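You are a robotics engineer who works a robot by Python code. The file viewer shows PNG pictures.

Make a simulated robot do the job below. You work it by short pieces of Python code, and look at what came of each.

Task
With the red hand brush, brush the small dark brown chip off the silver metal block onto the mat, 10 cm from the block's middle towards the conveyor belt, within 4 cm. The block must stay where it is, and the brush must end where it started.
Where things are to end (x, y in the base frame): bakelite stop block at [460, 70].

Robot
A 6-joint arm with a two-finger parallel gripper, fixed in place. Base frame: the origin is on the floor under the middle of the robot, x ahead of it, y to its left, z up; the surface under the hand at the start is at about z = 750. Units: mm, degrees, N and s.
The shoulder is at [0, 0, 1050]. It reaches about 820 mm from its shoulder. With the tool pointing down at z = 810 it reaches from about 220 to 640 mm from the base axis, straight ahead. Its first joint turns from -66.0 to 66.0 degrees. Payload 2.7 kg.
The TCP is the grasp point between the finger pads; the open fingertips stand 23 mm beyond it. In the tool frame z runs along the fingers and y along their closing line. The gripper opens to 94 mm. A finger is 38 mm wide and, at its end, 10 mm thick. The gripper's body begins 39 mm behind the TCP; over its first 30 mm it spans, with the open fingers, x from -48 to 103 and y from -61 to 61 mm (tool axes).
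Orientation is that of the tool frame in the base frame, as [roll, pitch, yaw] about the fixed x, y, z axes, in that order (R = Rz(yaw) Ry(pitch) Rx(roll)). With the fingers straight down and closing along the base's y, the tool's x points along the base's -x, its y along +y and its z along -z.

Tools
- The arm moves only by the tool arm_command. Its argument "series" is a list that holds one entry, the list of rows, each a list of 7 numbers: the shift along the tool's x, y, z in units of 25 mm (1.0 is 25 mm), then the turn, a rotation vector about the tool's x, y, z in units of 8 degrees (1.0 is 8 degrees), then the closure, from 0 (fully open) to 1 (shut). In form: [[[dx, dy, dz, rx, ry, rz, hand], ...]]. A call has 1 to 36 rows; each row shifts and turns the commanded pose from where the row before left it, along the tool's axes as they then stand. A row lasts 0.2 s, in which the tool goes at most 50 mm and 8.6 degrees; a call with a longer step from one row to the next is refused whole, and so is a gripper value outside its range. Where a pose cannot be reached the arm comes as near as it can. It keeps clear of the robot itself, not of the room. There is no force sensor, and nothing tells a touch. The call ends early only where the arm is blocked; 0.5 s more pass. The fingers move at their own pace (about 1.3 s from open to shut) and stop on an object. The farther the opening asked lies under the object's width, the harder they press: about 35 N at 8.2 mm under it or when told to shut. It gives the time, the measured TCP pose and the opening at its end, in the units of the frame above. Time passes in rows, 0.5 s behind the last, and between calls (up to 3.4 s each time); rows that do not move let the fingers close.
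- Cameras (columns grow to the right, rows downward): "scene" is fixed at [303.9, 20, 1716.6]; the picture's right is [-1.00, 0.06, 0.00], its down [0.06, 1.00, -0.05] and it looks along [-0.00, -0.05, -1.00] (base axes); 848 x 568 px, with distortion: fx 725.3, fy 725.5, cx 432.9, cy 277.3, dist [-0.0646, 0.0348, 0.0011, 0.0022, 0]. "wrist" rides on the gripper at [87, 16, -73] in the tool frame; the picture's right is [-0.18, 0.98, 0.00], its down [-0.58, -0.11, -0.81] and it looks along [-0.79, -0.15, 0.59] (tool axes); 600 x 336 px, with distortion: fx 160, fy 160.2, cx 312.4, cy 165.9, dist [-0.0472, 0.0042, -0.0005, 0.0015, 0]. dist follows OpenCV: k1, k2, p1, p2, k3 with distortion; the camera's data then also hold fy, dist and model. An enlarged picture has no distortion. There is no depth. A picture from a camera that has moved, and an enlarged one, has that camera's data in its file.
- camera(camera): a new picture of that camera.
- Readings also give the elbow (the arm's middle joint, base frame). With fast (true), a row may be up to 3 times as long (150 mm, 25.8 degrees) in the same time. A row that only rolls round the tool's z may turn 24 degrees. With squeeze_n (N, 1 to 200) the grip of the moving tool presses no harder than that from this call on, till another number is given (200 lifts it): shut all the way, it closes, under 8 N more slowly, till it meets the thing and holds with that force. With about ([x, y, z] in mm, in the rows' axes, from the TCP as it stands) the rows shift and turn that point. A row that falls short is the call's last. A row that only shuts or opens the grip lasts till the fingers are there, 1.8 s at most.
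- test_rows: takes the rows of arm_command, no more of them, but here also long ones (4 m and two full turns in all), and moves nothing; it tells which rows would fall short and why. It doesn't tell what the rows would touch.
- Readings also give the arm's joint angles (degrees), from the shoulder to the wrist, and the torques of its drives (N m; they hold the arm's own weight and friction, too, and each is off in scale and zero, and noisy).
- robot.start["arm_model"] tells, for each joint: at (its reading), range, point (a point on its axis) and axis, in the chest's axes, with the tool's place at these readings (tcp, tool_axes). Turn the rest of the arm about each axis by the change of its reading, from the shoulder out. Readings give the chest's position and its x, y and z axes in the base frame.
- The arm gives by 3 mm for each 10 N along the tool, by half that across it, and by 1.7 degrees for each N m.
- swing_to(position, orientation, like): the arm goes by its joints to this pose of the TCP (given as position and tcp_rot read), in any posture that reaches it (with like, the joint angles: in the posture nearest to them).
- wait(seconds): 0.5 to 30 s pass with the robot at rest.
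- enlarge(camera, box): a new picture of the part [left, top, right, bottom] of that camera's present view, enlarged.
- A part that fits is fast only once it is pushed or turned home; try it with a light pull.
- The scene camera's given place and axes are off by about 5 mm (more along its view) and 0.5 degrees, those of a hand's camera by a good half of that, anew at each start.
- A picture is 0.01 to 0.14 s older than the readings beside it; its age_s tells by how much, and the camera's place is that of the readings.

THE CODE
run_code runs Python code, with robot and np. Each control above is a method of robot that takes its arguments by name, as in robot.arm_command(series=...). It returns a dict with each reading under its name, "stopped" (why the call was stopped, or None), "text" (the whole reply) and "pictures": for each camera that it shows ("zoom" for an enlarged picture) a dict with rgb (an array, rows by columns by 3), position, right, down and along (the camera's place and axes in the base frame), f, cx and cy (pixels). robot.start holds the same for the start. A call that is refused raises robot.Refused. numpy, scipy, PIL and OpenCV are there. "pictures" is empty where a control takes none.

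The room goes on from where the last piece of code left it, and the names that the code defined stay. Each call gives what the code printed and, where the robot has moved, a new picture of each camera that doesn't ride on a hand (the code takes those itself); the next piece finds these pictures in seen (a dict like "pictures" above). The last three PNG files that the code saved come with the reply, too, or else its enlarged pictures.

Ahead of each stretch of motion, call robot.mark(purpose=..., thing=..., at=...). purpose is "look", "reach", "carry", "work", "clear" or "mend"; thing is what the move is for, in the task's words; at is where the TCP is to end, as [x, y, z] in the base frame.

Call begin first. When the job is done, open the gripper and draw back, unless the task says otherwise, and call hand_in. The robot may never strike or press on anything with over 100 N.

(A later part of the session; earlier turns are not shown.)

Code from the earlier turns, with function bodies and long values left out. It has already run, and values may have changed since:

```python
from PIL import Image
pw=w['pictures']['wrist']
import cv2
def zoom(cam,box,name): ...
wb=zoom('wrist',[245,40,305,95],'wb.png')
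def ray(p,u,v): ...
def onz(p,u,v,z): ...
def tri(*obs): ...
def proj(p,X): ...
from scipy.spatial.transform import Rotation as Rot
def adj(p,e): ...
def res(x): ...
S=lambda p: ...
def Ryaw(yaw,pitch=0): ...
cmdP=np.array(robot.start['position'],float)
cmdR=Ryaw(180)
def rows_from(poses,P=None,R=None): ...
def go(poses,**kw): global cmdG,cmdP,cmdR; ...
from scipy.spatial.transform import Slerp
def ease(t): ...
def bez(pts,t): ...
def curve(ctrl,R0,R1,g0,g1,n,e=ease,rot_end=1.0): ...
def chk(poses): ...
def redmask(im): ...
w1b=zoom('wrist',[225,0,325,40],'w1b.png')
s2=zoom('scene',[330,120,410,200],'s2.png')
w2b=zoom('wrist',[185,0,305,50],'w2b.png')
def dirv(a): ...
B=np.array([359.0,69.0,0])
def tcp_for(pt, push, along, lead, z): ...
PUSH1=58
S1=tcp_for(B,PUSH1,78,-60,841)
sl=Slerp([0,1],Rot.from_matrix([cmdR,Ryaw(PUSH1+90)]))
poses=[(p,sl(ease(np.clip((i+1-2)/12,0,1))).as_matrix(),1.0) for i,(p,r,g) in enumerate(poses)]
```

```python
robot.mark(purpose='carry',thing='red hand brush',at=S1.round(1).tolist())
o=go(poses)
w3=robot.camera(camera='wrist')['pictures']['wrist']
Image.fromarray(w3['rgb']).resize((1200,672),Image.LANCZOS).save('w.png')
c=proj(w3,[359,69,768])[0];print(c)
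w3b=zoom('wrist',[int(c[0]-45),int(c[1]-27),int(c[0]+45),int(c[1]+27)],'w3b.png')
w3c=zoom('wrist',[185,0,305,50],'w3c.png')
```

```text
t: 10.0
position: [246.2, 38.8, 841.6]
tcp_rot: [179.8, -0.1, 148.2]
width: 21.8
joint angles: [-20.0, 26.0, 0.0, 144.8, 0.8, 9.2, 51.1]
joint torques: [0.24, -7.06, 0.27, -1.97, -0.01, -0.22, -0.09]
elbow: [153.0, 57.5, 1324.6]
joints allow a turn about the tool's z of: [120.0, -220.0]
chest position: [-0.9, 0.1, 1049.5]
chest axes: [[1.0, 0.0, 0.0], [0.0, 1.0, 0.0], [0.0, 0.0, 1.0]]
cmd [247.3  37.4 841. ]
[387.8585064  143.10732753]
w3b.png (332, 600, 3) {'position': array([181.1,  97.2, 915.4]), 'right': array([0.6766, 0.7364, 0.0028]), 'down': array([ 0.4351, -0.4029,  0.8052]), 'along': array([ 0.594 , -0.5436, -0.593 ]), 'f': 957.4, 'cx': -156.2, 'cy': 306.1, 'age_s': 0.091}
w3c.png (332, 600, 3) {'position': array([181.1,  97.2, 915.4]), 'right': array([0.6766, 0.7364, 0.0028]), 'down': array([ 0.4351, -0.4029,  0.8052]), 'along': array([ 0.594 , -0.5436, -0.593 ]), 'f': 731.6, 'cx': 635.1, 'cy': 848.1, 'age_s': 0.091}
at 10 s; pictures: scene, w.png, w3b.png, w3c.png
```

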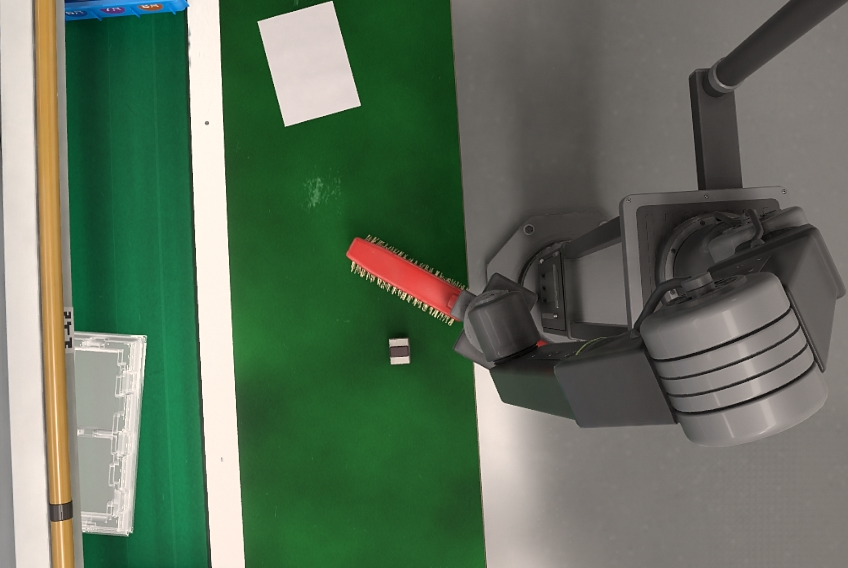

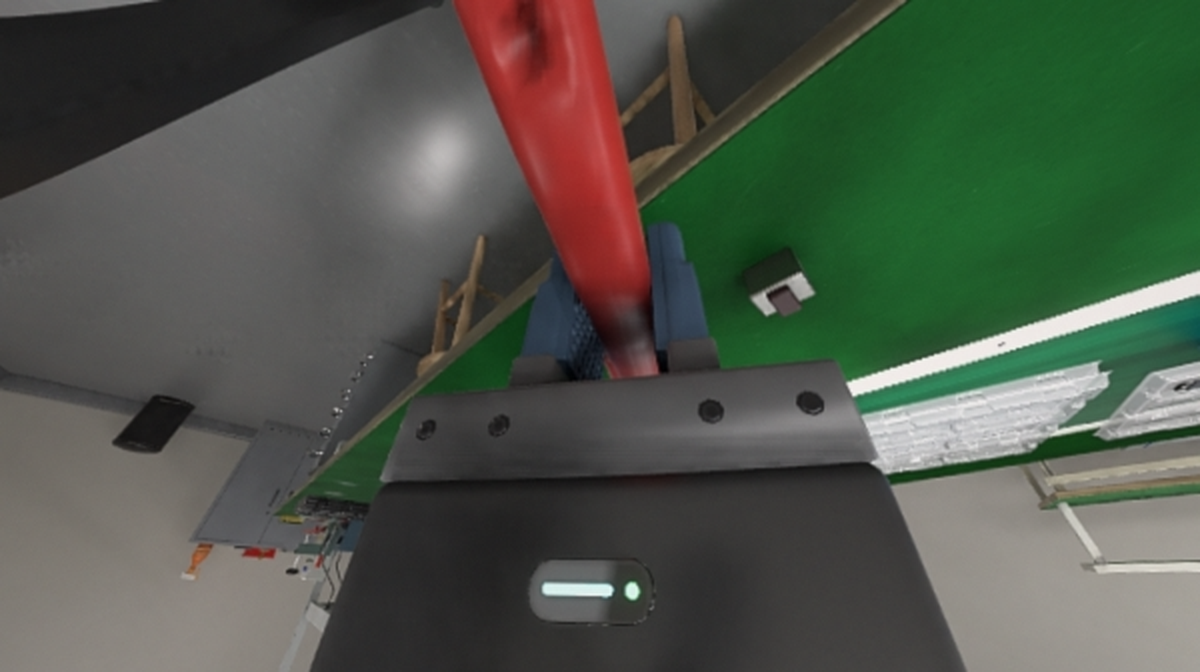

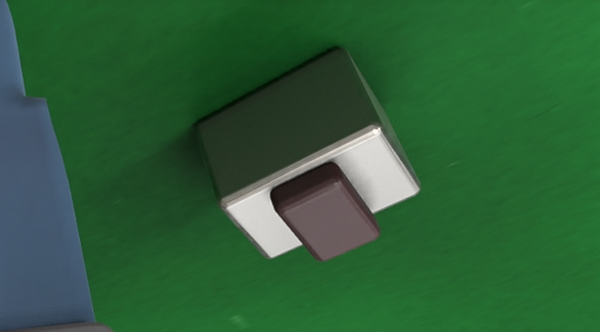

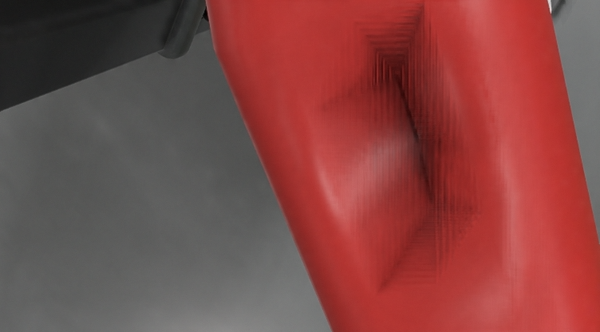

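```python
def vert(p,bot,top,z0=750):
    X=onz(p,*bot,z0); zs=np.arange(z0,z0+45,0.1)
    uv=proj(p,[[X[0],X[1],z] for z in zs]); d=np.linalg.norm(uv-np.array(top),axis=1); return X.round(1),zs[d.argmin()].round(1),d.min().round(1)
print(vert(w3b,(342,46),(379,128))); print(vert(w3b,(195,123),(222,207)))
print(vert(wb,(346,86),(337,121)))
for n,a,b in[('--',(223,207),(224,145)),('-+',(379,129),(336,121)),('++',(418,191),(365,216)),('+-',(268,258),(259,238)),('c--',(279,207),(257,154)),('c-+',(343,177),(299,144)),('c++',(379,236),(327,232)),('c+-',(321,261),(289,239))]:
    print(n,tri((w3b,*a),(wb,*b)))
im=np.array(Image.fromarray(w3b['rgb']).resize((1500,830),Image.LANCZOS))
def box(p,im,lo,hi,col,s):
    import itertools
    C=np.array(list(itertools.product(*zip(lo,hi)))); uv=(proj(p,C)+.5)*s-.5
    for i in range(8):
        for j in range(i):
            if (C[i]!=C[j]).sum()==1: cv2.line(im,tuple(int(round(t)) for t in uv[i]),tuple(int(round(t)) for t in uv[j]),col,1)
box(w3b,im,(345,52,750),(371.5,86.5,775),(255,255,0),2.5);box(w3b,im,(346,61.5,775),(371,76.5,783),(0,255,255),2.5)
Image.fromarray(im).save('fit.png')
s3=zoom('scene',[335,225,475,375],'s3.png')
```

```text
(array([350.1,  86.8, 750. ]), np.float64(774.9), np.float64(2.4))
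(array([349.4,  53.6, 750. ]), np.float64(776.2), np.float64(0.2))
(array([346.5,  84.7, 750. ]), np.float64(774.5), np.float64(1.4))
-- (array([344.6,  55. , 780.4]), [0.2, 0.2])
-+ (array([344.9,  86.3, 779.5]), [0.3, 0.3])
++ (array([369.3,  86.2, 778.9]), [0.4, 0.4])
+- (array([369.3,  54.2, 779.1]), [0.5, 0.5])
c-- (array([346.6,  64.5, 785.1]), [0.4, 0.4])
c-+ (array([346.2,  76.9, 785.6]), [0.8, 0.8])
c++ (array([368.5,  76.2, 786. ]), [0.6, 0.6])
c+- (array([368.4,  64.6, 786. ]), [0.2, 0.2])
s3.png (572, 848, 3) {'position': array([ 303.9,   20. , 1716.6]), 'right': array([-0.9984,  0.0565,  0.    ]), 'down': array([ 0.0564,  0.9972, -0.0485]), 'along': array([-0.0027, -0.0484, -0.9988]), 'f': 2759.1, 'cx': 530.6, 'cy': 199.3, 'age_s': 0.083}
at 10 s; pictures: fit.png, s3.png
```

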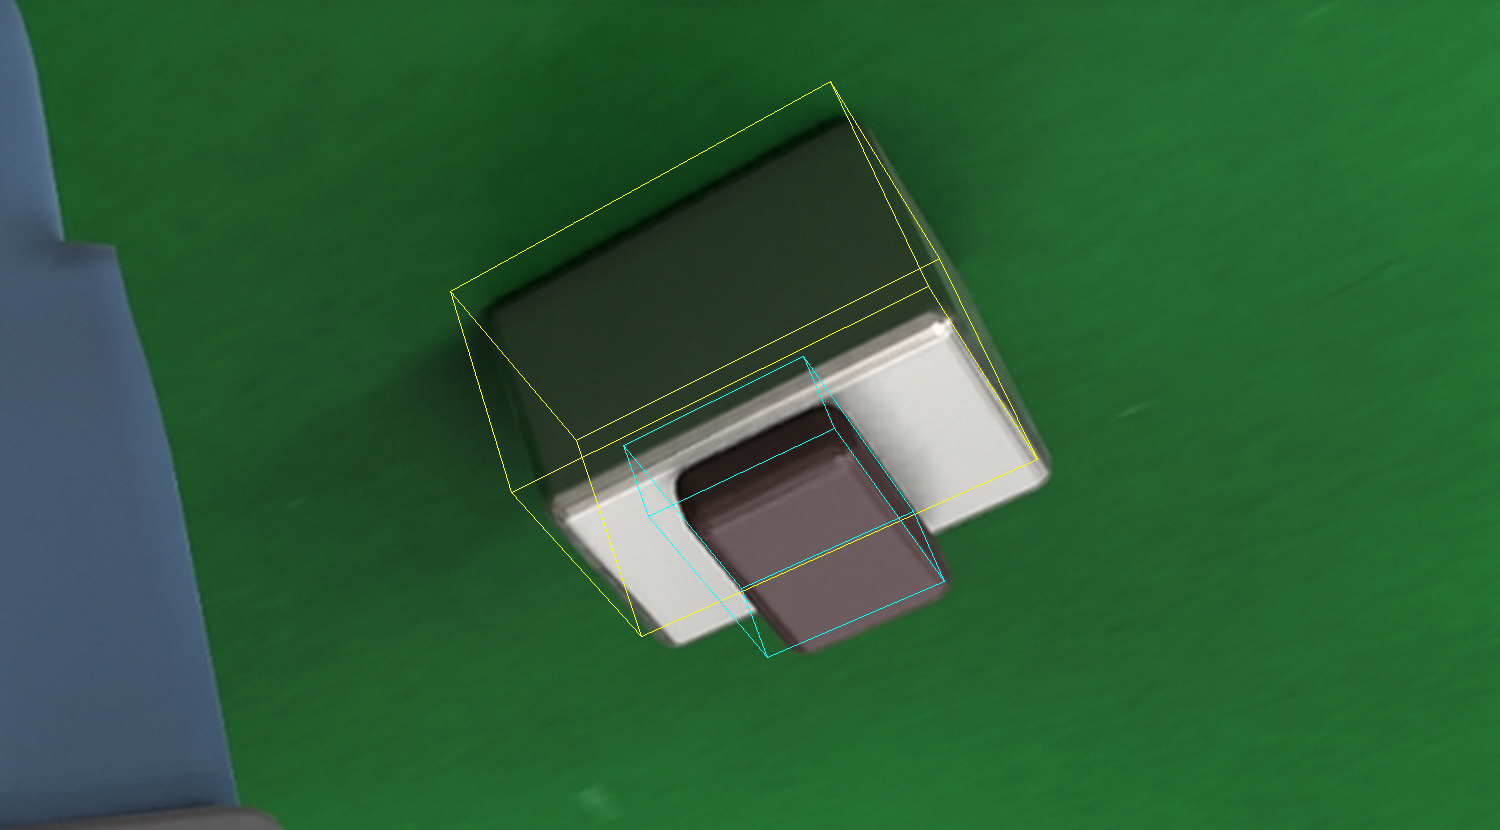

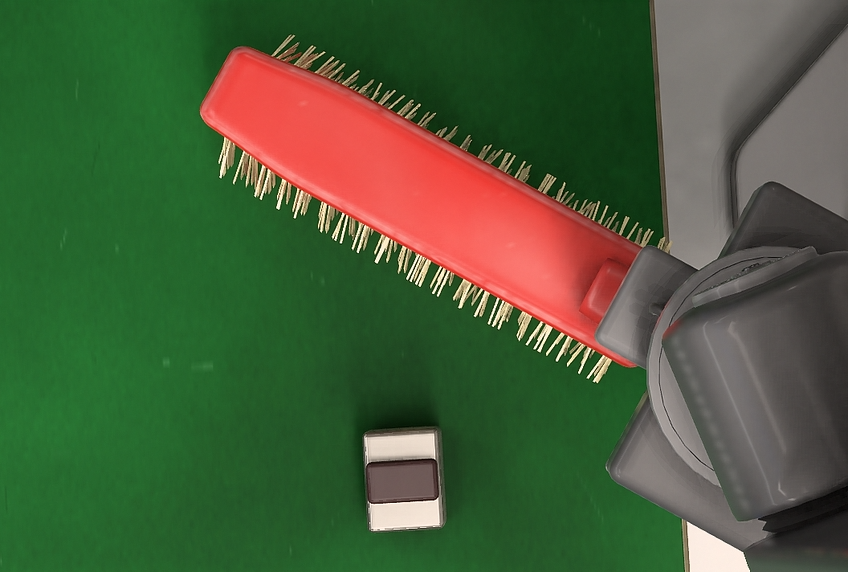

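```python
def slope(uv):
    o,d=ray(w3b,(uv[0]+.5)/2.5-.5,(uv[1]+.5)/2.5-.5); return -d[2]/d[0]
o=w3b['position']
L={'bot':[(500,303),(835,119)],'bev0':[(560,499),(928,314)],'bev1':[(580,513),(935,338)],'far':[(690,644),(1035,488)],'chip_bot':[(692,470),(818,405)],'chip_top1':[(712,530),(842,468)],'chip_far':[(815,651),(940,598)]}
sl_={k:np.mean([slope(p) for p in v]) for k,v in L.items()}; print({k:[round(slope(p),4) for p in v] for k,v in L.items()})
for z0 in(750,753):
  for r in(1.2,2):
    s=sl_['bot']; # line z=o.z-s(x-o.x); tangent under the bottom bevel
    xc=o[0]+(o[2]-(z0+r)+r*np.hypot(1,s))/s
    ztop=o[2]-sl_['bev1']*(xc-o[0]); zb0=o[2]-sl_['bev0']*(xc-r-o[0])
    s=sl_['far']; xf=o[0]+(o[2]-(ztop-r)-r*np.hypot(1,s))/s+r
    s=sl_['chip_bot']; xcc=o[0]+(o[2]-(ztop+r)+r*np.hypot(1,s))/s
    zc=o[2]-sl_['chip_top1']*(xcc-o[0])
    print(z0,r,'x0',round(xc-r,1),'H',round(ztop-z0,1),'bev start',round(zb0-z0,1),'L',round(xf-xc+r,1),'chip h',round(zc-ztop,1))
s3b=zoom('scene',[375,330,425,372],'s3b.png')
```

```text
{'bot': [np.float64(0.9821), np.float64(0.9837)], 'bev0': [np.float64(0.8375), np.float64(0.8408)], 'bev1': [np.float64(0.8234), np.float64(0.8257)], 'far': [np.float64(0.7215), np.float64(0.7238)], 'chip_bot': [np.float64(0.8172), np.float64(0.8198)], 'chip_top1': [np.float64(0.7781), np.float64(0.779)], 'chip_far': [np.float64(0.6898), np.float64(0.6898)]}
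750 1.2 x0 348.7 H 26.2 bev start 24.8 L 25.8 chip h 6.5
750 2 x0 348.2 H 26.0 bev start 25.2 L 27.2 chip h 6.2
753 1.2 x0 345.6 H 25.8 bev start 24.3 L 25.4 chip h 6.3
753 2 x0 345.1 H 25.5 bev start 24.7 L 26.8 chip h 6.1
s3b.png (572, 848, 3) {'position': array([ 303.9,   20. , 1716.6]), 'right': array([-0.9984,  0.0565,  0.    ]), 'down': array([ 0.0564,  0.9972, -0.0485]), 'along': array([-0.0027, -0.0484, -0.9988]), 'f': 9850.6, 'cx': 871.7, 'cy': -715.4, 'age_s': 0.083}
at 10 s; pictures: s3b.png
```

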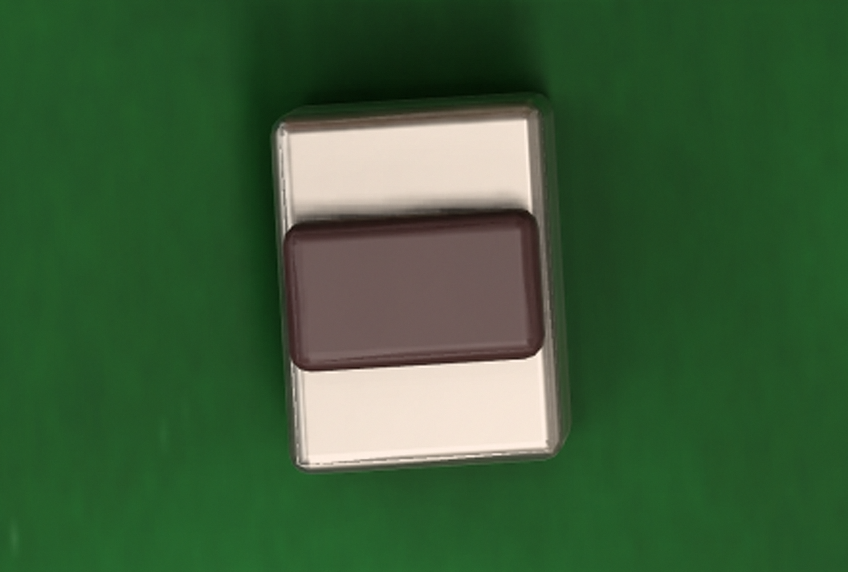

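```python
B=np.array([359.5,69.0,0])
leads=[-49,-21,18,56,87,107,117,120]; zs=[840.7,840.7,840.7,841,847,855,859,860]
poses=[(tcp_for(B,PUSH1,78,l,z),Ryaw(PUSH1+90),1.0) for l,z in zip(leads,zs)]
chk(poses)
robot.mark(purpose='work',thing='small dark brown chip',at=poses[-1][0].round(1).tolist())
o=go(poses)
s4=zoom('scene',[330,315,450,425],'s4.png')
w4=robot.camera(camera='wrist')['pictures']['wrist']
Image.fromarray(w4['rgb']).resize((1200,672),Image.LANCZOS).save('w.png')
```

```text
max step mm 39.0 deg 0.0 8
every row is in reach
t: 11.8
position: [342.3, 188.6, 859.8]
tcp_rot: [179.9, -0.1, 148.0]
width: 21.8
joint angles: [-35.9, 34.7, 0.0, 115.7, 0.3, 29.5, 67.7]
joint torques: [-0.08, -10.66, 0.35, -4.57, -0.44, -0.04, -0.03]
elbow: [164.0, 120.8, 1299.1]
joints allow a turn about the tool's z of: [100.0, -240.0]
chest position: [-0.9, 0.1, 1049.5]
chest axes: [[1.0, 0.0, 0.0], [0.0, 1.0, 0.0], [0.0, 0.0, 1.0]]
cmd [343.2 190.1 860. ]
s4.png (572, 848, 3) {'position': array([ 303.9,   20. , 1716.6]), 'right': array([-0.9984,  0.0565,  0.    ]), 'down': array([ 0.0564,  0.9972, -0.0485]), 'along': array([-0.0027, -0.0484, -0.9988]), 'f': 3753.3, 'cx': 647.2, 'cy': -195.2, 'age_s': 0.098}
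at 12 s; pictures: scene, s4.png, w.png
```

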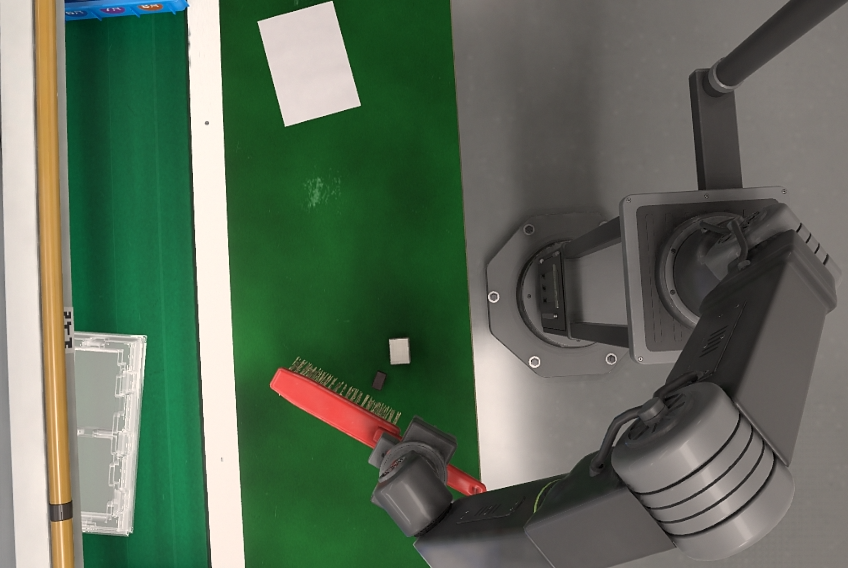

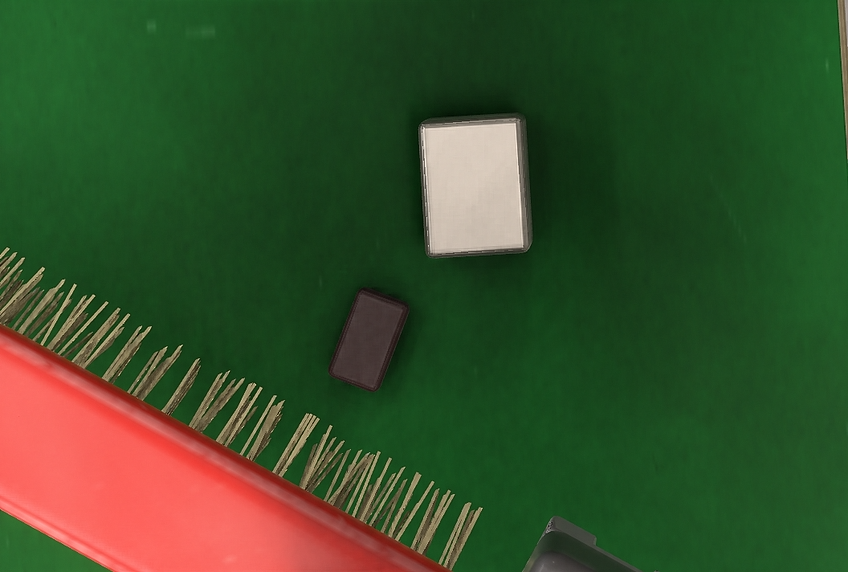

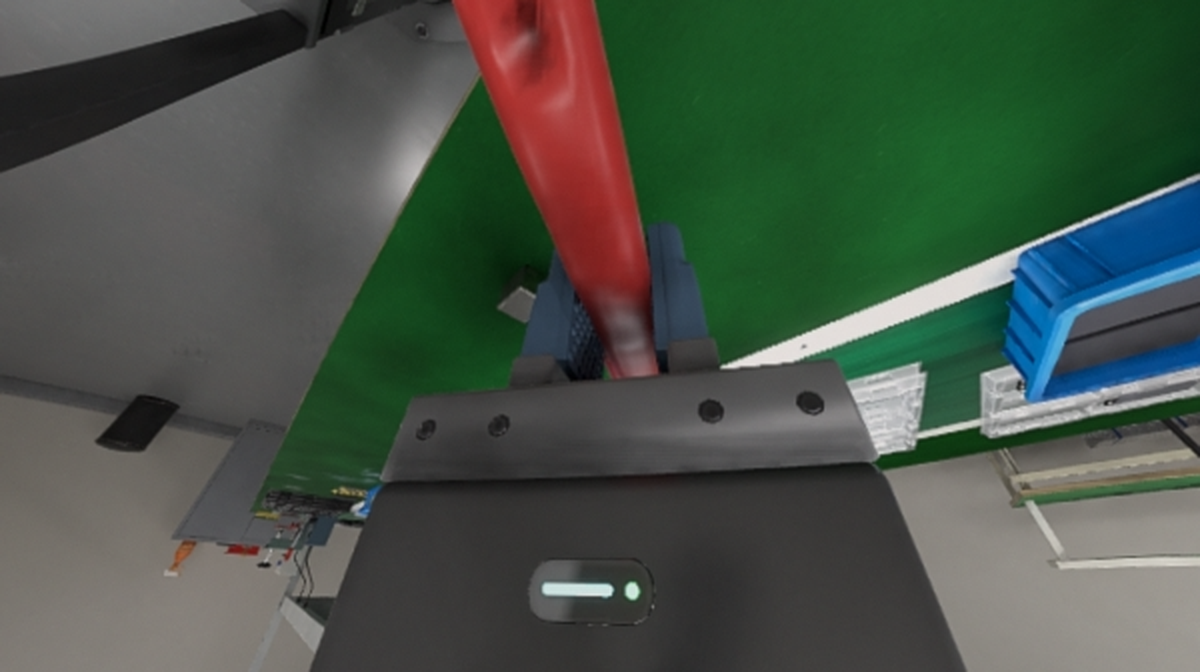

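```python
print('block',[onz(S(s4),u,v,775).round(1) for u,v in[(418,121),(524,116),(530,252),(425,258)]])
cs=[onz(S(s4),u,v,754) for u,v in[(360,286),(412,303),(378,393),(327,374)]]; print('chip',np.round(cs,1),np.mean(cs,0))
# head's end in the tool frame, from three poses
s4h=zoom('scene',[255,345,335,410],'s4h.png')
def intool(X,P,yaw): return (Ryaw(yaw).T@(X-np.array(P))).round(1)
print('grip: head end',intool(onz(S(s2),372,75,802),[388.2,-20.2,811.9],89.9),'bristles',intool(onz(S(s2),548,180,750),[388.2,-20.2,811.9],89.9),intool(onz(S(s2),263,207,750),[388.2,-20.2,811.9],89.9))
print('S1: head end',intool(onz(S(s3),215,80,832),[246.2,38.8,841.6],148.2),'bristles',intool(onz(S(s3),293,36,779),[246.2,38.8,841.6],148.2),intool(onz(S(s3),221,177,779),[246.2,38.8,841.6],148.2),intool(onz(S(s3),596,381,779),[246.2,38.8,841.6],148.2))
```

```text
block [array([372.6,  51.1, 775. ]), array([346. ,  51.4, 775. ]), array([346.4,  85.4, 775. ]), array([372.7,  85.3, 775. ])]
chip [[391.2  92.9 754. ]
 [378.2  98.  754. ]
 [388.1 120.3 754. ]
 [400.8 114.8 754. ]] [389.56446801 106.50381576 754.        ]
s4h.png (572, 848, 3) {'position': array([ 303.9,   20. , 1716.6]), 'right': array([-0.9984,  0.0565,  0.    ]), 'down': array([ 0.0564,  0.9972, -0.0485]), 'along': array([-0.0027, -0.0484, -0.9988]), 'f': 6313.5, 'cx': 1631.1, 'cy': -590.2, 'age_s': 0.098}
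grip: head end [-196.7    1.5    9.9] bristles [-188.1  -26.2   61.9] [-186.1   28.3   61.9]
S1: head end [-194.3   -3.2    9.6] bristles [-186.1  -30.3   62.6] [-184.5   23.7   62.6] [-39.1  23.9  62.6]
at 12 s; pictures: s4h.png
```

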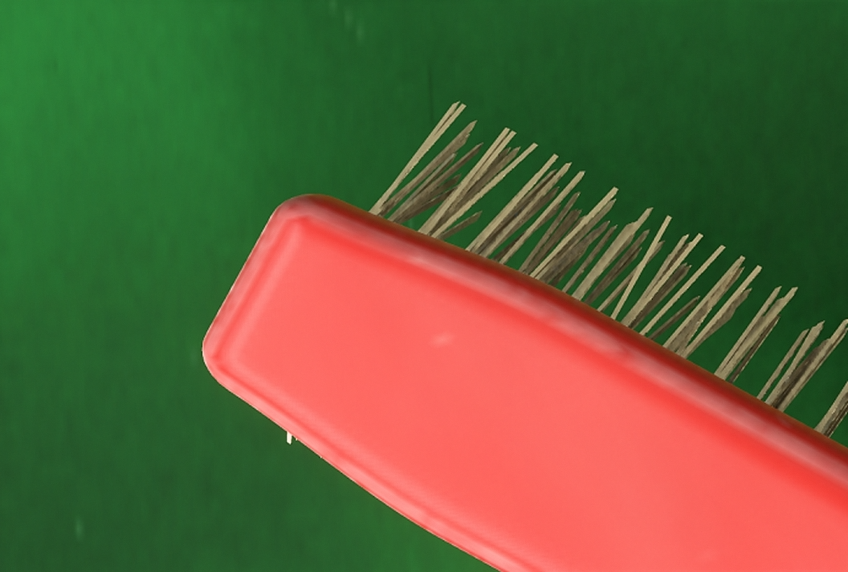

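```python
BIAS=np.array([-1,2.5,0])
chip=np.mean(cs,0)+BIAS; T=np.array([460,70,0])
PUSH2=-27.5
print('dir to target',np.degrees(np.arctan2(T[1]-chip[1],T[0]-chip[0])),np.hypot(*(T-chip)[:2]))
H2=tcp_for(chip,PUSH2,168,-21,843); print(H2)
print('bins',onz(w4,503,170,750).round(),onz(w4,508,130,750).round(),onz(w4,515,200,830).round())
poses=curve([cmdP,[385,250,868],[H2[0],H2[1],866],H2],cmdR,Ryaw(PUSH2+90),1,1,16)
chk(poses)
print(min(p[2] for p,r,g in poses))
robot.mark(purpose='reach',thing='small dark brown chip',at=H2.round(1).tolist())
o=go(poses)
s5=zoom('scene',[330,315,450,425],'s5.png')
w5=robot.camera(camera='wrist')['pictures']['wrist']
Image.fromarray(w5['rgb']).resize((1200,672),Image.LANCZOS).save('w.png')
```

```text
dir to target -28.63454971612935 81.39000475467134
[424.44872588 279.72382055 843.        ]
bins [750. 368. 750.] [599. 367. 750.] [691. 340. 830.]
max step mm 14.6 deg 8.0 16
every row is in reach
843.0
t: 15.7
position: [422.7, 279.9, 843.6]
tcp_rot: [179.9, 0.0, 62.5]
width: 21.8
joint angles: [-38.9, 50.7, 0.0, 86.3, 0.1, 42.9, 156.4]
joint torques: [0.34, -14.09, 0.37, -5.15, -0.42, 0.04, -0.12]
elbow: [206.2, 166.8, 1231.9]
joints allow a turn about the tool's z of: [10.0, -330.0]
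chest position: [-0.9, 0.1, 1049.5]
chest axes: [[1.0, 0.0, 0.0], [0.0, 1.0, 0.0], [0.0, 0.0, 1.0]]
cmd [424.4 279.7 843. ]
s5.png (572, 848, 3) {'position': array([ 303.9,   20. , 1716.6]), 'right': array([-0.9984,  0.0565,  0.    ]), 'down': array([ 0.0564,  0.9972, -0.0485]), 'along': array([-0.0027, -0.0484, -0.9988]), 'f': 3753.3, 'cx': 647.2, 'cy': -195.2, 'age_s': 0.079}
at 16 s; pictures: scene, s5.png, w.png
```

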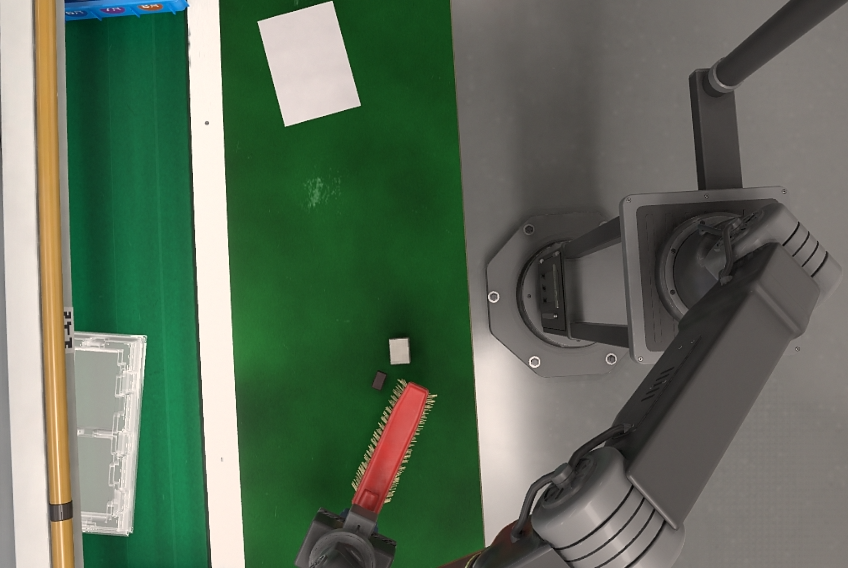

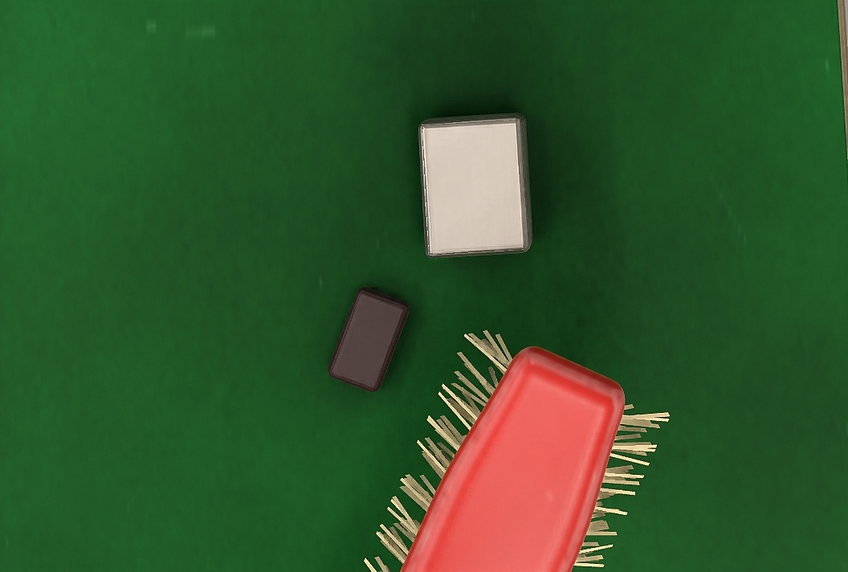

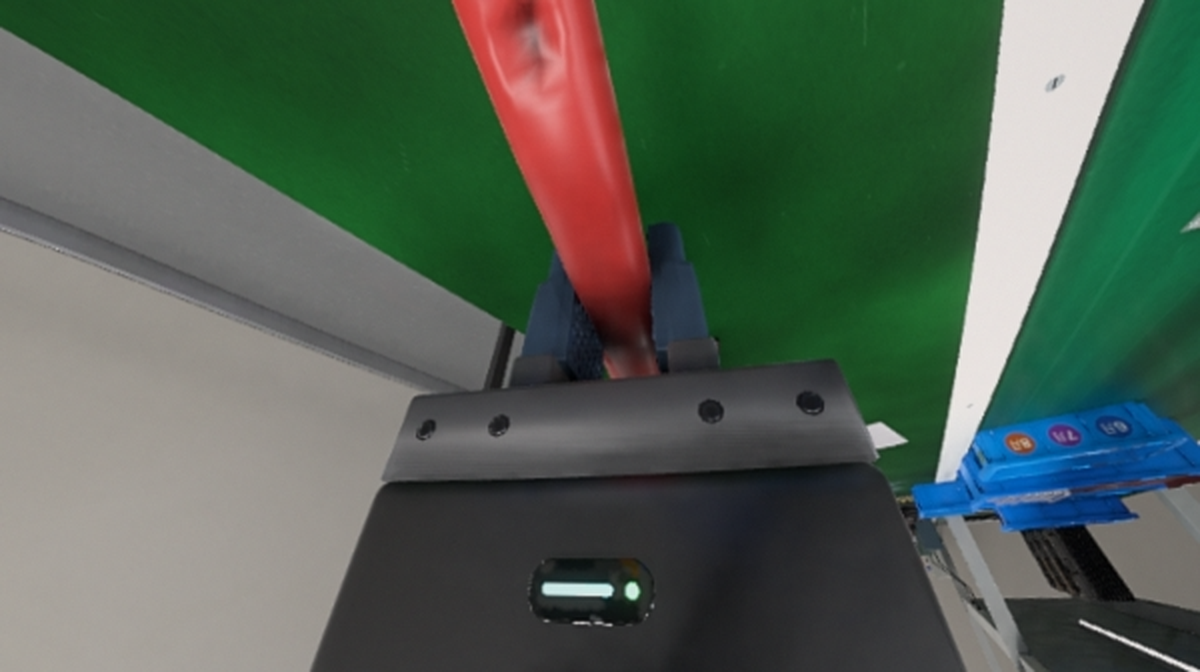

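```python
ax=dirv(PUSH2+90); nr=dirv(PUSH2); c0=np.mean(cs,0)
for n,(u,v,z) in dict(lead_br=(466,334,781),lead_br2=(486,331,781),trail_br=(668,414,781),head1=(530,347,830),head2=(622,386,830),blk=(425,258,775),blk2=(530,252,775)).items():
    X=onz(S(s5),u,v,z)-c0; print(n,'axis',round(X@ax,1),'push',round(X@nr,1))
print([(round((c-c0)@ax,1),round((c-c0)@nr,1)) for c in cs])
```

```text
lead_br axis -14.2 push -22.3
lead_br2 axis -16.9 push -26.6
trail_br axis -16.7 push -76.2
head1 axis -22.8 push -37.9
head2 axis -23.3 push -61.4
blk axis -26.5 push -5.2
blk2 axis -38.7 push -28.5
[(np.float64(-11.3), np.float64(7.7)), (np.float64(-12.8), np.float64(-6.2)), (np.float64(11.6), np.float64(-7.7)), (np.float64(12.5), np.float64(6.2))]
at 16 s; pictures: none, as the robot has not moved
```

```python
R2=Ryaw(PUSH2+90); d=dirv(-28.6); P0=cmdP.copy(); ZS=812.7
def at(s,z): p=P0+d*s; p[2]=z; return p
END=22.3+81.4-7+0.5
prof=[(0,839),(0,829),(1,819),(4,813.5),(12,ZS),(25,ZS),(41,ZS),(57,ZS),(72,ZS),(85,ZS),(93,ZS),(END,ZS),(END,ZS),(END-3,817),(END-8,829),(END-13,843),(END-16,850)]
poses=[(at(s,z),R2,1.0) for s,z in prof]
chk(poses)
robot.mark(purpose='work',thing='small dark brown chip',at=poses[-1][0].round(1).tolist())
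o=go(poses)
s6=zoom('scene',[290,305,430,410],'s6.png')
```

```text
max step mm 16.0 deg 0.0 17
every row is in reach
t: 19.5
position: [494.4, 240.7, 850.4]
tcp_rot: [180.0, 0.0, 62.5]
width: 21.8
joint angles: [-30.9, 56.5, 0.0, 72.7, 0.1, 50.8, 148.3]
joint torques: [0.09, -14.46, 0.39, -6.08, -0.56, 0.19, -0.07]
elbow: [242.8, 143.7, 1204.2]
joints allow a turn about the tool's z of: [20.0, -320.0]
chest position: [-0.9, 0.1, 1049.5]
chest axes: [[1.0, 0.0, 0.0], [0.0, 1.0, 0.0], [0.0, 0.0, 1.0]]
cmd [495.7 240.9 850. ]
s6.png (572, 848, 3) {'position': array([ 303.9,   20. , 1716.6]), 'right': array([-0.9984,  0.0565,  0.    ]), 'down': array([ 0.0564,  0.9972, -0.0485]), 'along': array([-0.0027, -0.0484, -0.9988]), 'f': 3927.6, 'cx': 820.8, 'cy': -150.3, 'age_s': 0.076}
at 19 s; pictures: scene, s6.png
```

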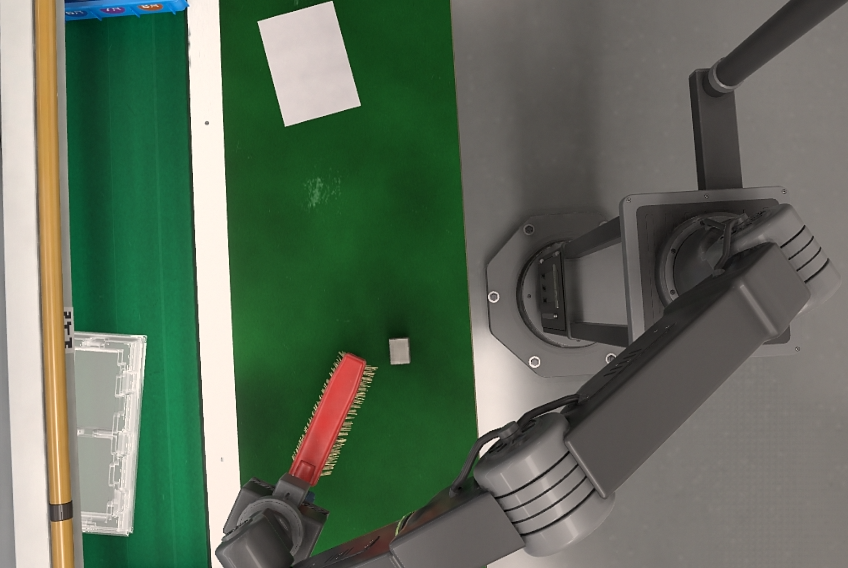

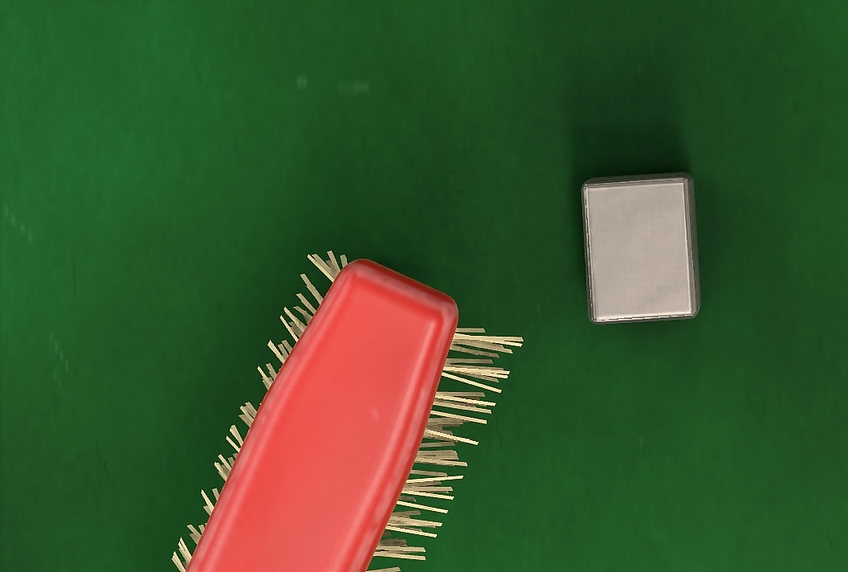

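```python
print('target px',proj(S(s6),[461,67.5,754]),'old chip',proj(S(s6),c0))
w6=robot.camera(camera='wrist')['pictures']['wrist']
Image.fromarray(w6['rgb']).resize((1200,672),Image.LANCZOS).save('w.png')
print(proj(w6,[[460,70,754],[430,86,754],[389,109,754]]))
w6b=zoom('wrist',[240,130,400,210],'w6b.png')
s6b=zoom('scene',[310,340,400,420],'s6b.png')
```

```text
target px [[229.52132301 265.73549421]] old chip [[529.80158592 408.76120411]]
[[354.21932697 169.75279121]
 [335.81354669 171.54660154]
 [311.13826468 173.64055229]]
w6b.png (332, 600, 3) {'position': array([549.3, 308.5, 923.6]), 'right': array([ 0.7863, -0.6178, -0.0022]), 'down': array([-0.3644, -0.4666,  0.8059]), 'along': array([-0.4989, -0.6329, -0.592 ]), 'f': 590.7, 'cx': 271.7, 'cy': 150.2, 'age_s': 0.084}
s6b.png (572, 848, 3) {'position': array([ 303.9,   20. , 1716.6]), 'right': array([-0.9984,  0.0565,  0.    ]), 'down': array([ 0.0564,  0.9972, -0.0485]), 'along': array([-0.0027, -0.0484, -0.9988]), 'f': 5147.5, 'cx': 979.4, 'cy': -445.3, 'age_s': 0.076}
at 19 s; pictures: w.png, w6b.png, s6b.png
```

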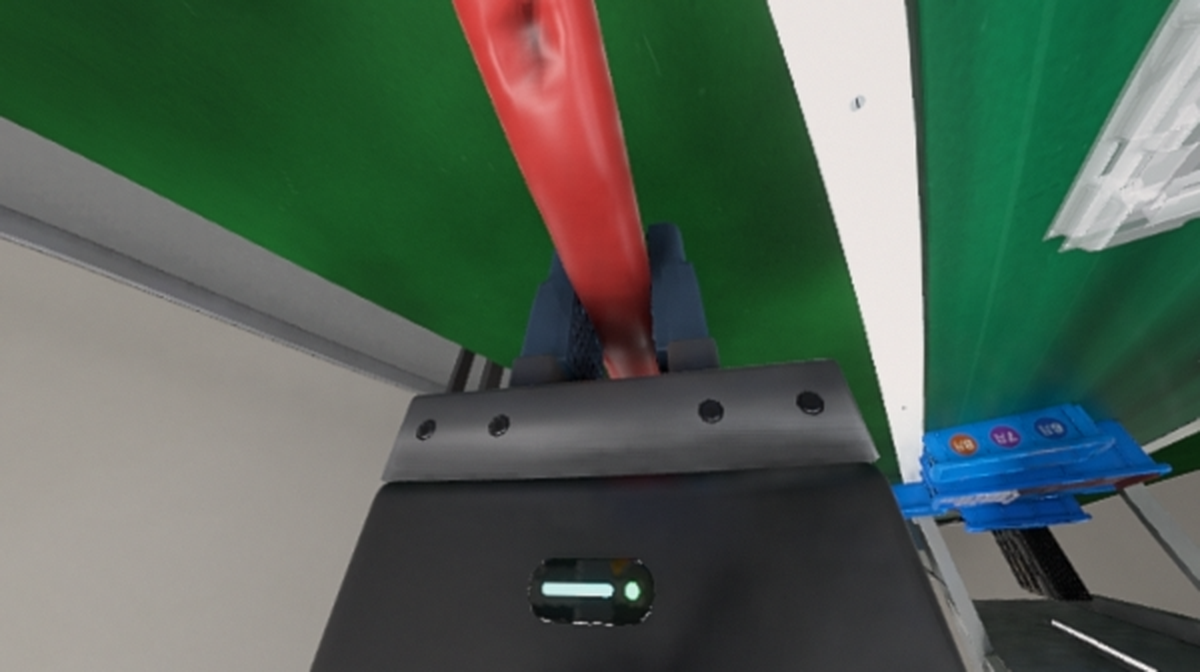

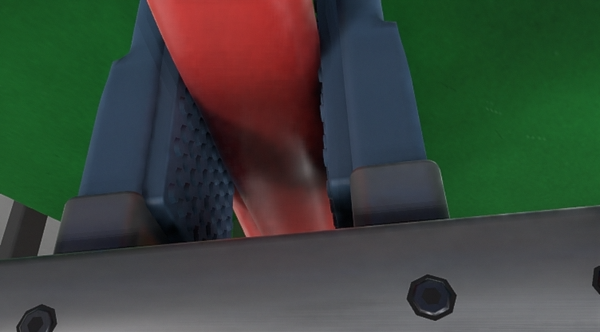

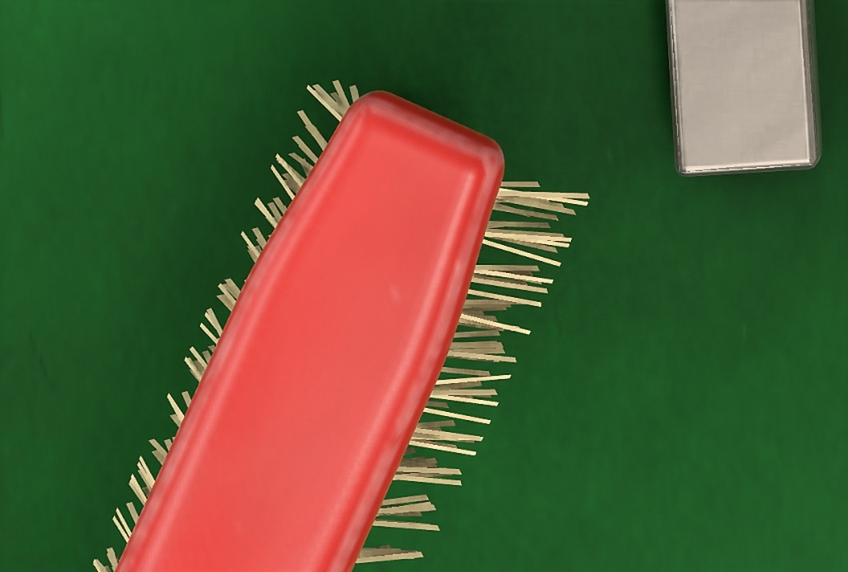

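```python
H3=at(END-16-45,848)
poses=curve([cmdP,H3],R2,R2,1,1,5)
robot.mark(purpose='mend',thing='small dark brown chip',at=H3.round(1).tolist())
o=go(poses)
s7=zoom('scene',[290,305,430,410],'s7.png')
```

```text
t: 20.9
position: [454.8, 260.1, 849.7]
tcp_rot: [179.9, 0.0, 62.5]
width: 21.8
joint angles: [-35.2, 52.5, 0.0, 81.3, 0.1, 46.1, 152.6]
joint torques: [0.08, -14.08, 0.38, -5.94, -0.51, 0.19, -0.08]
elbow: [223.3, 154.9, 1221.6]
joints allow a turn about the tool's z of: [20.0, -320.0]
chest position: [-0.9, 0.1, 1049.5]
chest axes: [[1.0, 0.0, 0.0], [0.0, 1.0, 0.0], [0.0, 0.0, 1.0]]
cmd [456.2 262.4 848. ]
s7.png (572, 848, 3) {'position': array([ 303.9,   20. , 1716.6]), 'right': array([-0.9984,  0.0565,  0.    ]), 'down': array([ 0.0564,  0.9972, -0.0485]), 'along': array([-0.0027, -0.0484, -0.9988]), 'f': 3927.6, 'cx': 820.8, 'cy': -150.3, 'age_s': 0.075}
at 21 s; pictures: scene, s7.png
```

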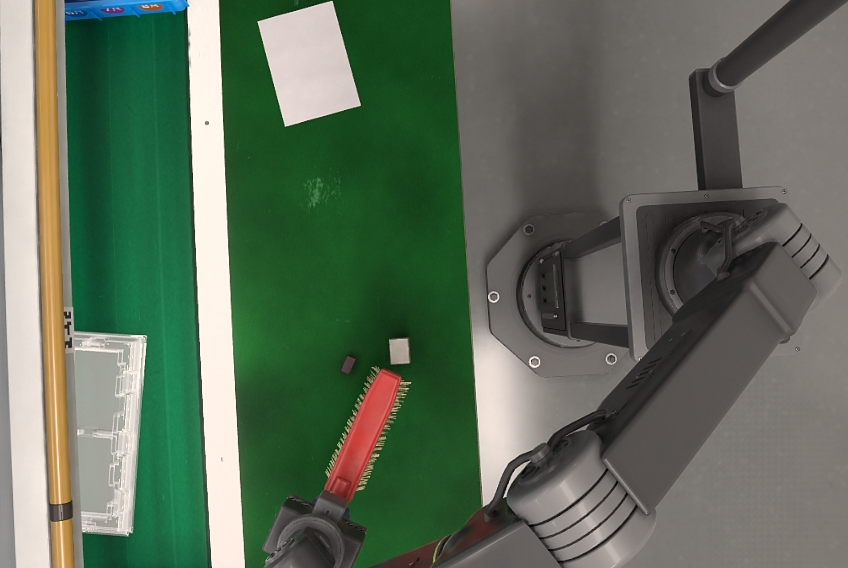

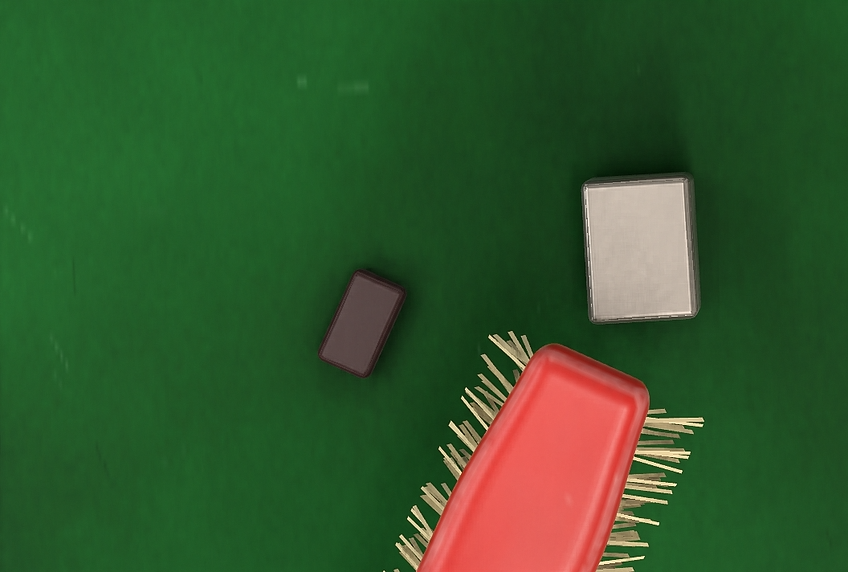

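```python
cs2=[onz(S(s7),u,v,754) for u,v in[(357,267),(408,287),(369,379),(317,358)]]; c2=np.mean(cs2,0); print(c2+BIAS,'along stroke',(c2-c0)@d,'axis',(c2-c0)@ax,'to go',T[:2]-(c2+BIAS)[:2])
print('brush axis at stroke end',END-22.3-27)
w7c=zoom('wrist',[185,0,305,50],'w7c.png')
for p in(w2b,w3c,w7c):
    m=redmask(p['rgb']); print([(np.where(m[v])[0].min(),np.where(m[v])[0].max()) for v in(20,100,200)])
```

```text
[428.21966375  85.77159723 754.        ] along stroke 45.93766059482652 axis -2.296497870742338 to go [ 31.78033625 -15.77159723]
brush axis at stroke end 47.900000000000006
w7c.png (332, 600, 3) {'position': array([508.4, 330.2, 921.8]), 'right': array([ 0.7872, -0.6166, -0.0025]), 'down': array([-0.3642, -0.4681,  0.8051]), 'along': array([-0.4976, -0.633 , -0.5931]), 'f': 731.6, 'cx': 635.1, 'cy': 848.1, 'age_s': 0.083}
[(np.int64(207), np.int64(551)), (np.int64(234), np.int64(568)), (np.int64(276), np.int64(589))]
[(np.int64(210), np.int64(552)), (np.int64(236), np.int64(568)), (np.int64(278), np.int64(589))]
[(np.int64(210), np.int64(551)), (np.int64(235), np.int64(568)), (np.int64(277), np.int64(589))]
at 21 s; pictures: w7c.png
```

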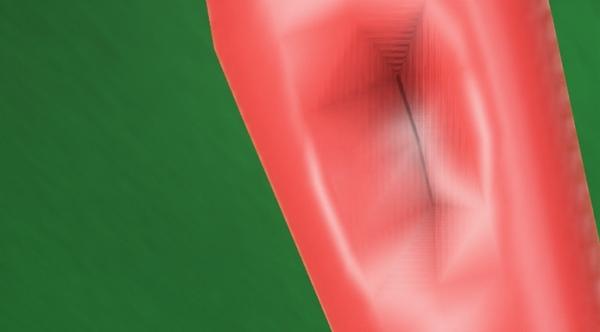

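```python
s_now=END-61; d2=dirv(-26.5); P1=cmdP.copy()
def at2(s,z): p=P1+d2*s; p[2]=z; return p
END2=(END+35.5-4)-s_now; print(END2)
prof=[(0,844),(1,833),(2,821),(5,814),(13,ZS),(26,ZS),(42,ZS),(58,ZS),(73,ZS),(85,ZS),(END2-1,ZS),(END2,ZS),(END2,816),(END2,826),(END2,836)]
poses=[(at2(s,z),R2,1.0) for s,z in prof]
chk(poses)
robot.mark(purpose='work',thing='small dark brown chip',at=poses[-1][0].round(1).tolist())
o=go(poses)
s8=zoom('scene',[270,300,420,410],'s8.png')
```

```text
92.49999999999999
max step mm 16.0 deg 0.0 15
every row is in reach
t: 24.3
position: [538.6, 221.4, 836.2]
tcp_rot: [179.9, 0.0, 62.5]
width: 21.8
joint angles: [-27.1, 63.8, 0.0, 60.7, 0.1, 55.5, 144.6]
joint torques: [0.07, -16.0, 0.27, -6.02, -0.62, 0.12, -0.1]
elbow: [269.8, 139.7, 1166.2]
joints allow a turn about the tool's z of: [20.0, -310.0]
chest position: [-0.9, 0.1, 1049.5]
chest axes: [[1.0, 0.0, 0.0], [0.0, 1.0, 0.0], [0.0, 0.0, 1.0]]
cmd [539.  221.1 836. ]
s8.png (572, 848, 3) {'position': array([ 303.9,   20. , 1716.6]), 'right': array([-0.9984,  0.0565,  0.    ]), 'down': array([ 0.0564,  0.9972, -0.0485]), 'along': array([-0.0027, -0.0484, -0.9988]), 'f': 3744.7, 'cx': 880.7, 'cy': -117.1, 'age_s': 0.106}
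at 24 s; pictures: scene, s8.png
```

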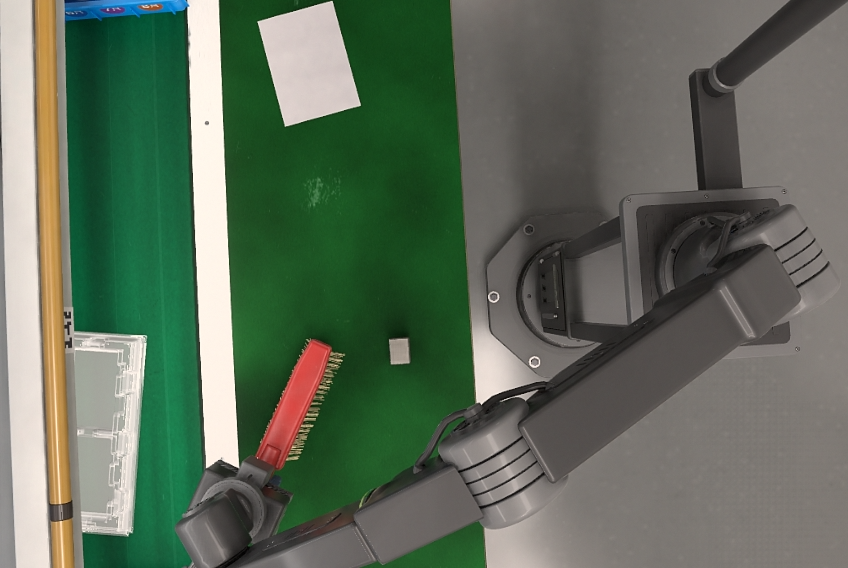

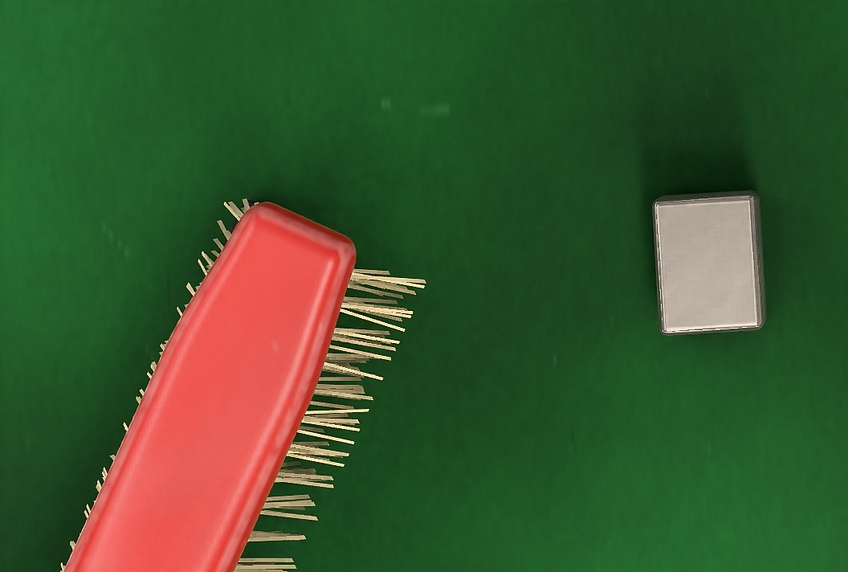

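```python
HOME=np.array([390.0,-20,812.0]); HH=HOME+[0,0,14]
poses=curve([cmdP,cmdP+[-15,-10,60],[392,0,895],HH],R2,Ryaw(90),1,1,15)
for p,r,g in poses: print(p.round(0),round(np.degrees(np.arctan2(r[1,0],r[0,0]))))
chk(poses)
robot.mark(purpose='carry',thing='red hand brush',at=HOME.tolist())
o=go(poses)
s9=zoom('scene',[290,305,430,410],'s9.png')
```

```text
[538. 221. 838.] 63
[536. 218. 844.] 64
[531. 212. 853.] 65
[522. 199. 862.] 67
[508. 180. 870.] 70
[490. 153. 876.] 72
[470. 121. 879.] 75
[449.  87. 878.] 78
[430.  55. 874.] 80
[413.  27. 866.] 83
[402.   6. 856.] 85
[395.  -8. 845.] 87
[391. -16. 836.] 89
[390. -19. 829.] 90
[390. -20. 826.] 90
max step mm 39.8 deg 2.7 15
every row is in reach
t: 27.5
position: [388.6, -20.6, 827.1]
tcp_rot: [-179.7, 0.1, 90.1]
width: 21.8
joint angles: [-4.3, 39.8, 0.0, 115.2, -0.4, 25.2, 94.6]
joint torques: [0.21, -10.93, 0.3, -4.05, -0.45, -0.02, -0.04]
elbow: [227.3, 18.3, 1277.6]
joints allow a turn about the tool's z of: [80.0, -260.0]
chest position: [-0.9, 0.1, 1049.5]
chest axes: [[1.0, 0.0, 0.0], [0.0, 1.0, 0.0], [0.0, 0.0, 1.0]]
cmd [390. -20. 826.]
s9.png (572, 848, 3) {'position': array([ 303.9,   20. , 1716.6]), 'right': array([-0.9984,  0.0565,  0.    ]), 'down': array([ 0.0564,  0.9972, -0.0485]), 'along': array([-0.0027, -0.0484, -0.9988]), 'f': 3927.6, 'cx': 820.8, 'cy': -150.3, 'age_s': 0.087}
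at 28 s; pictures: scene, s9.png
```

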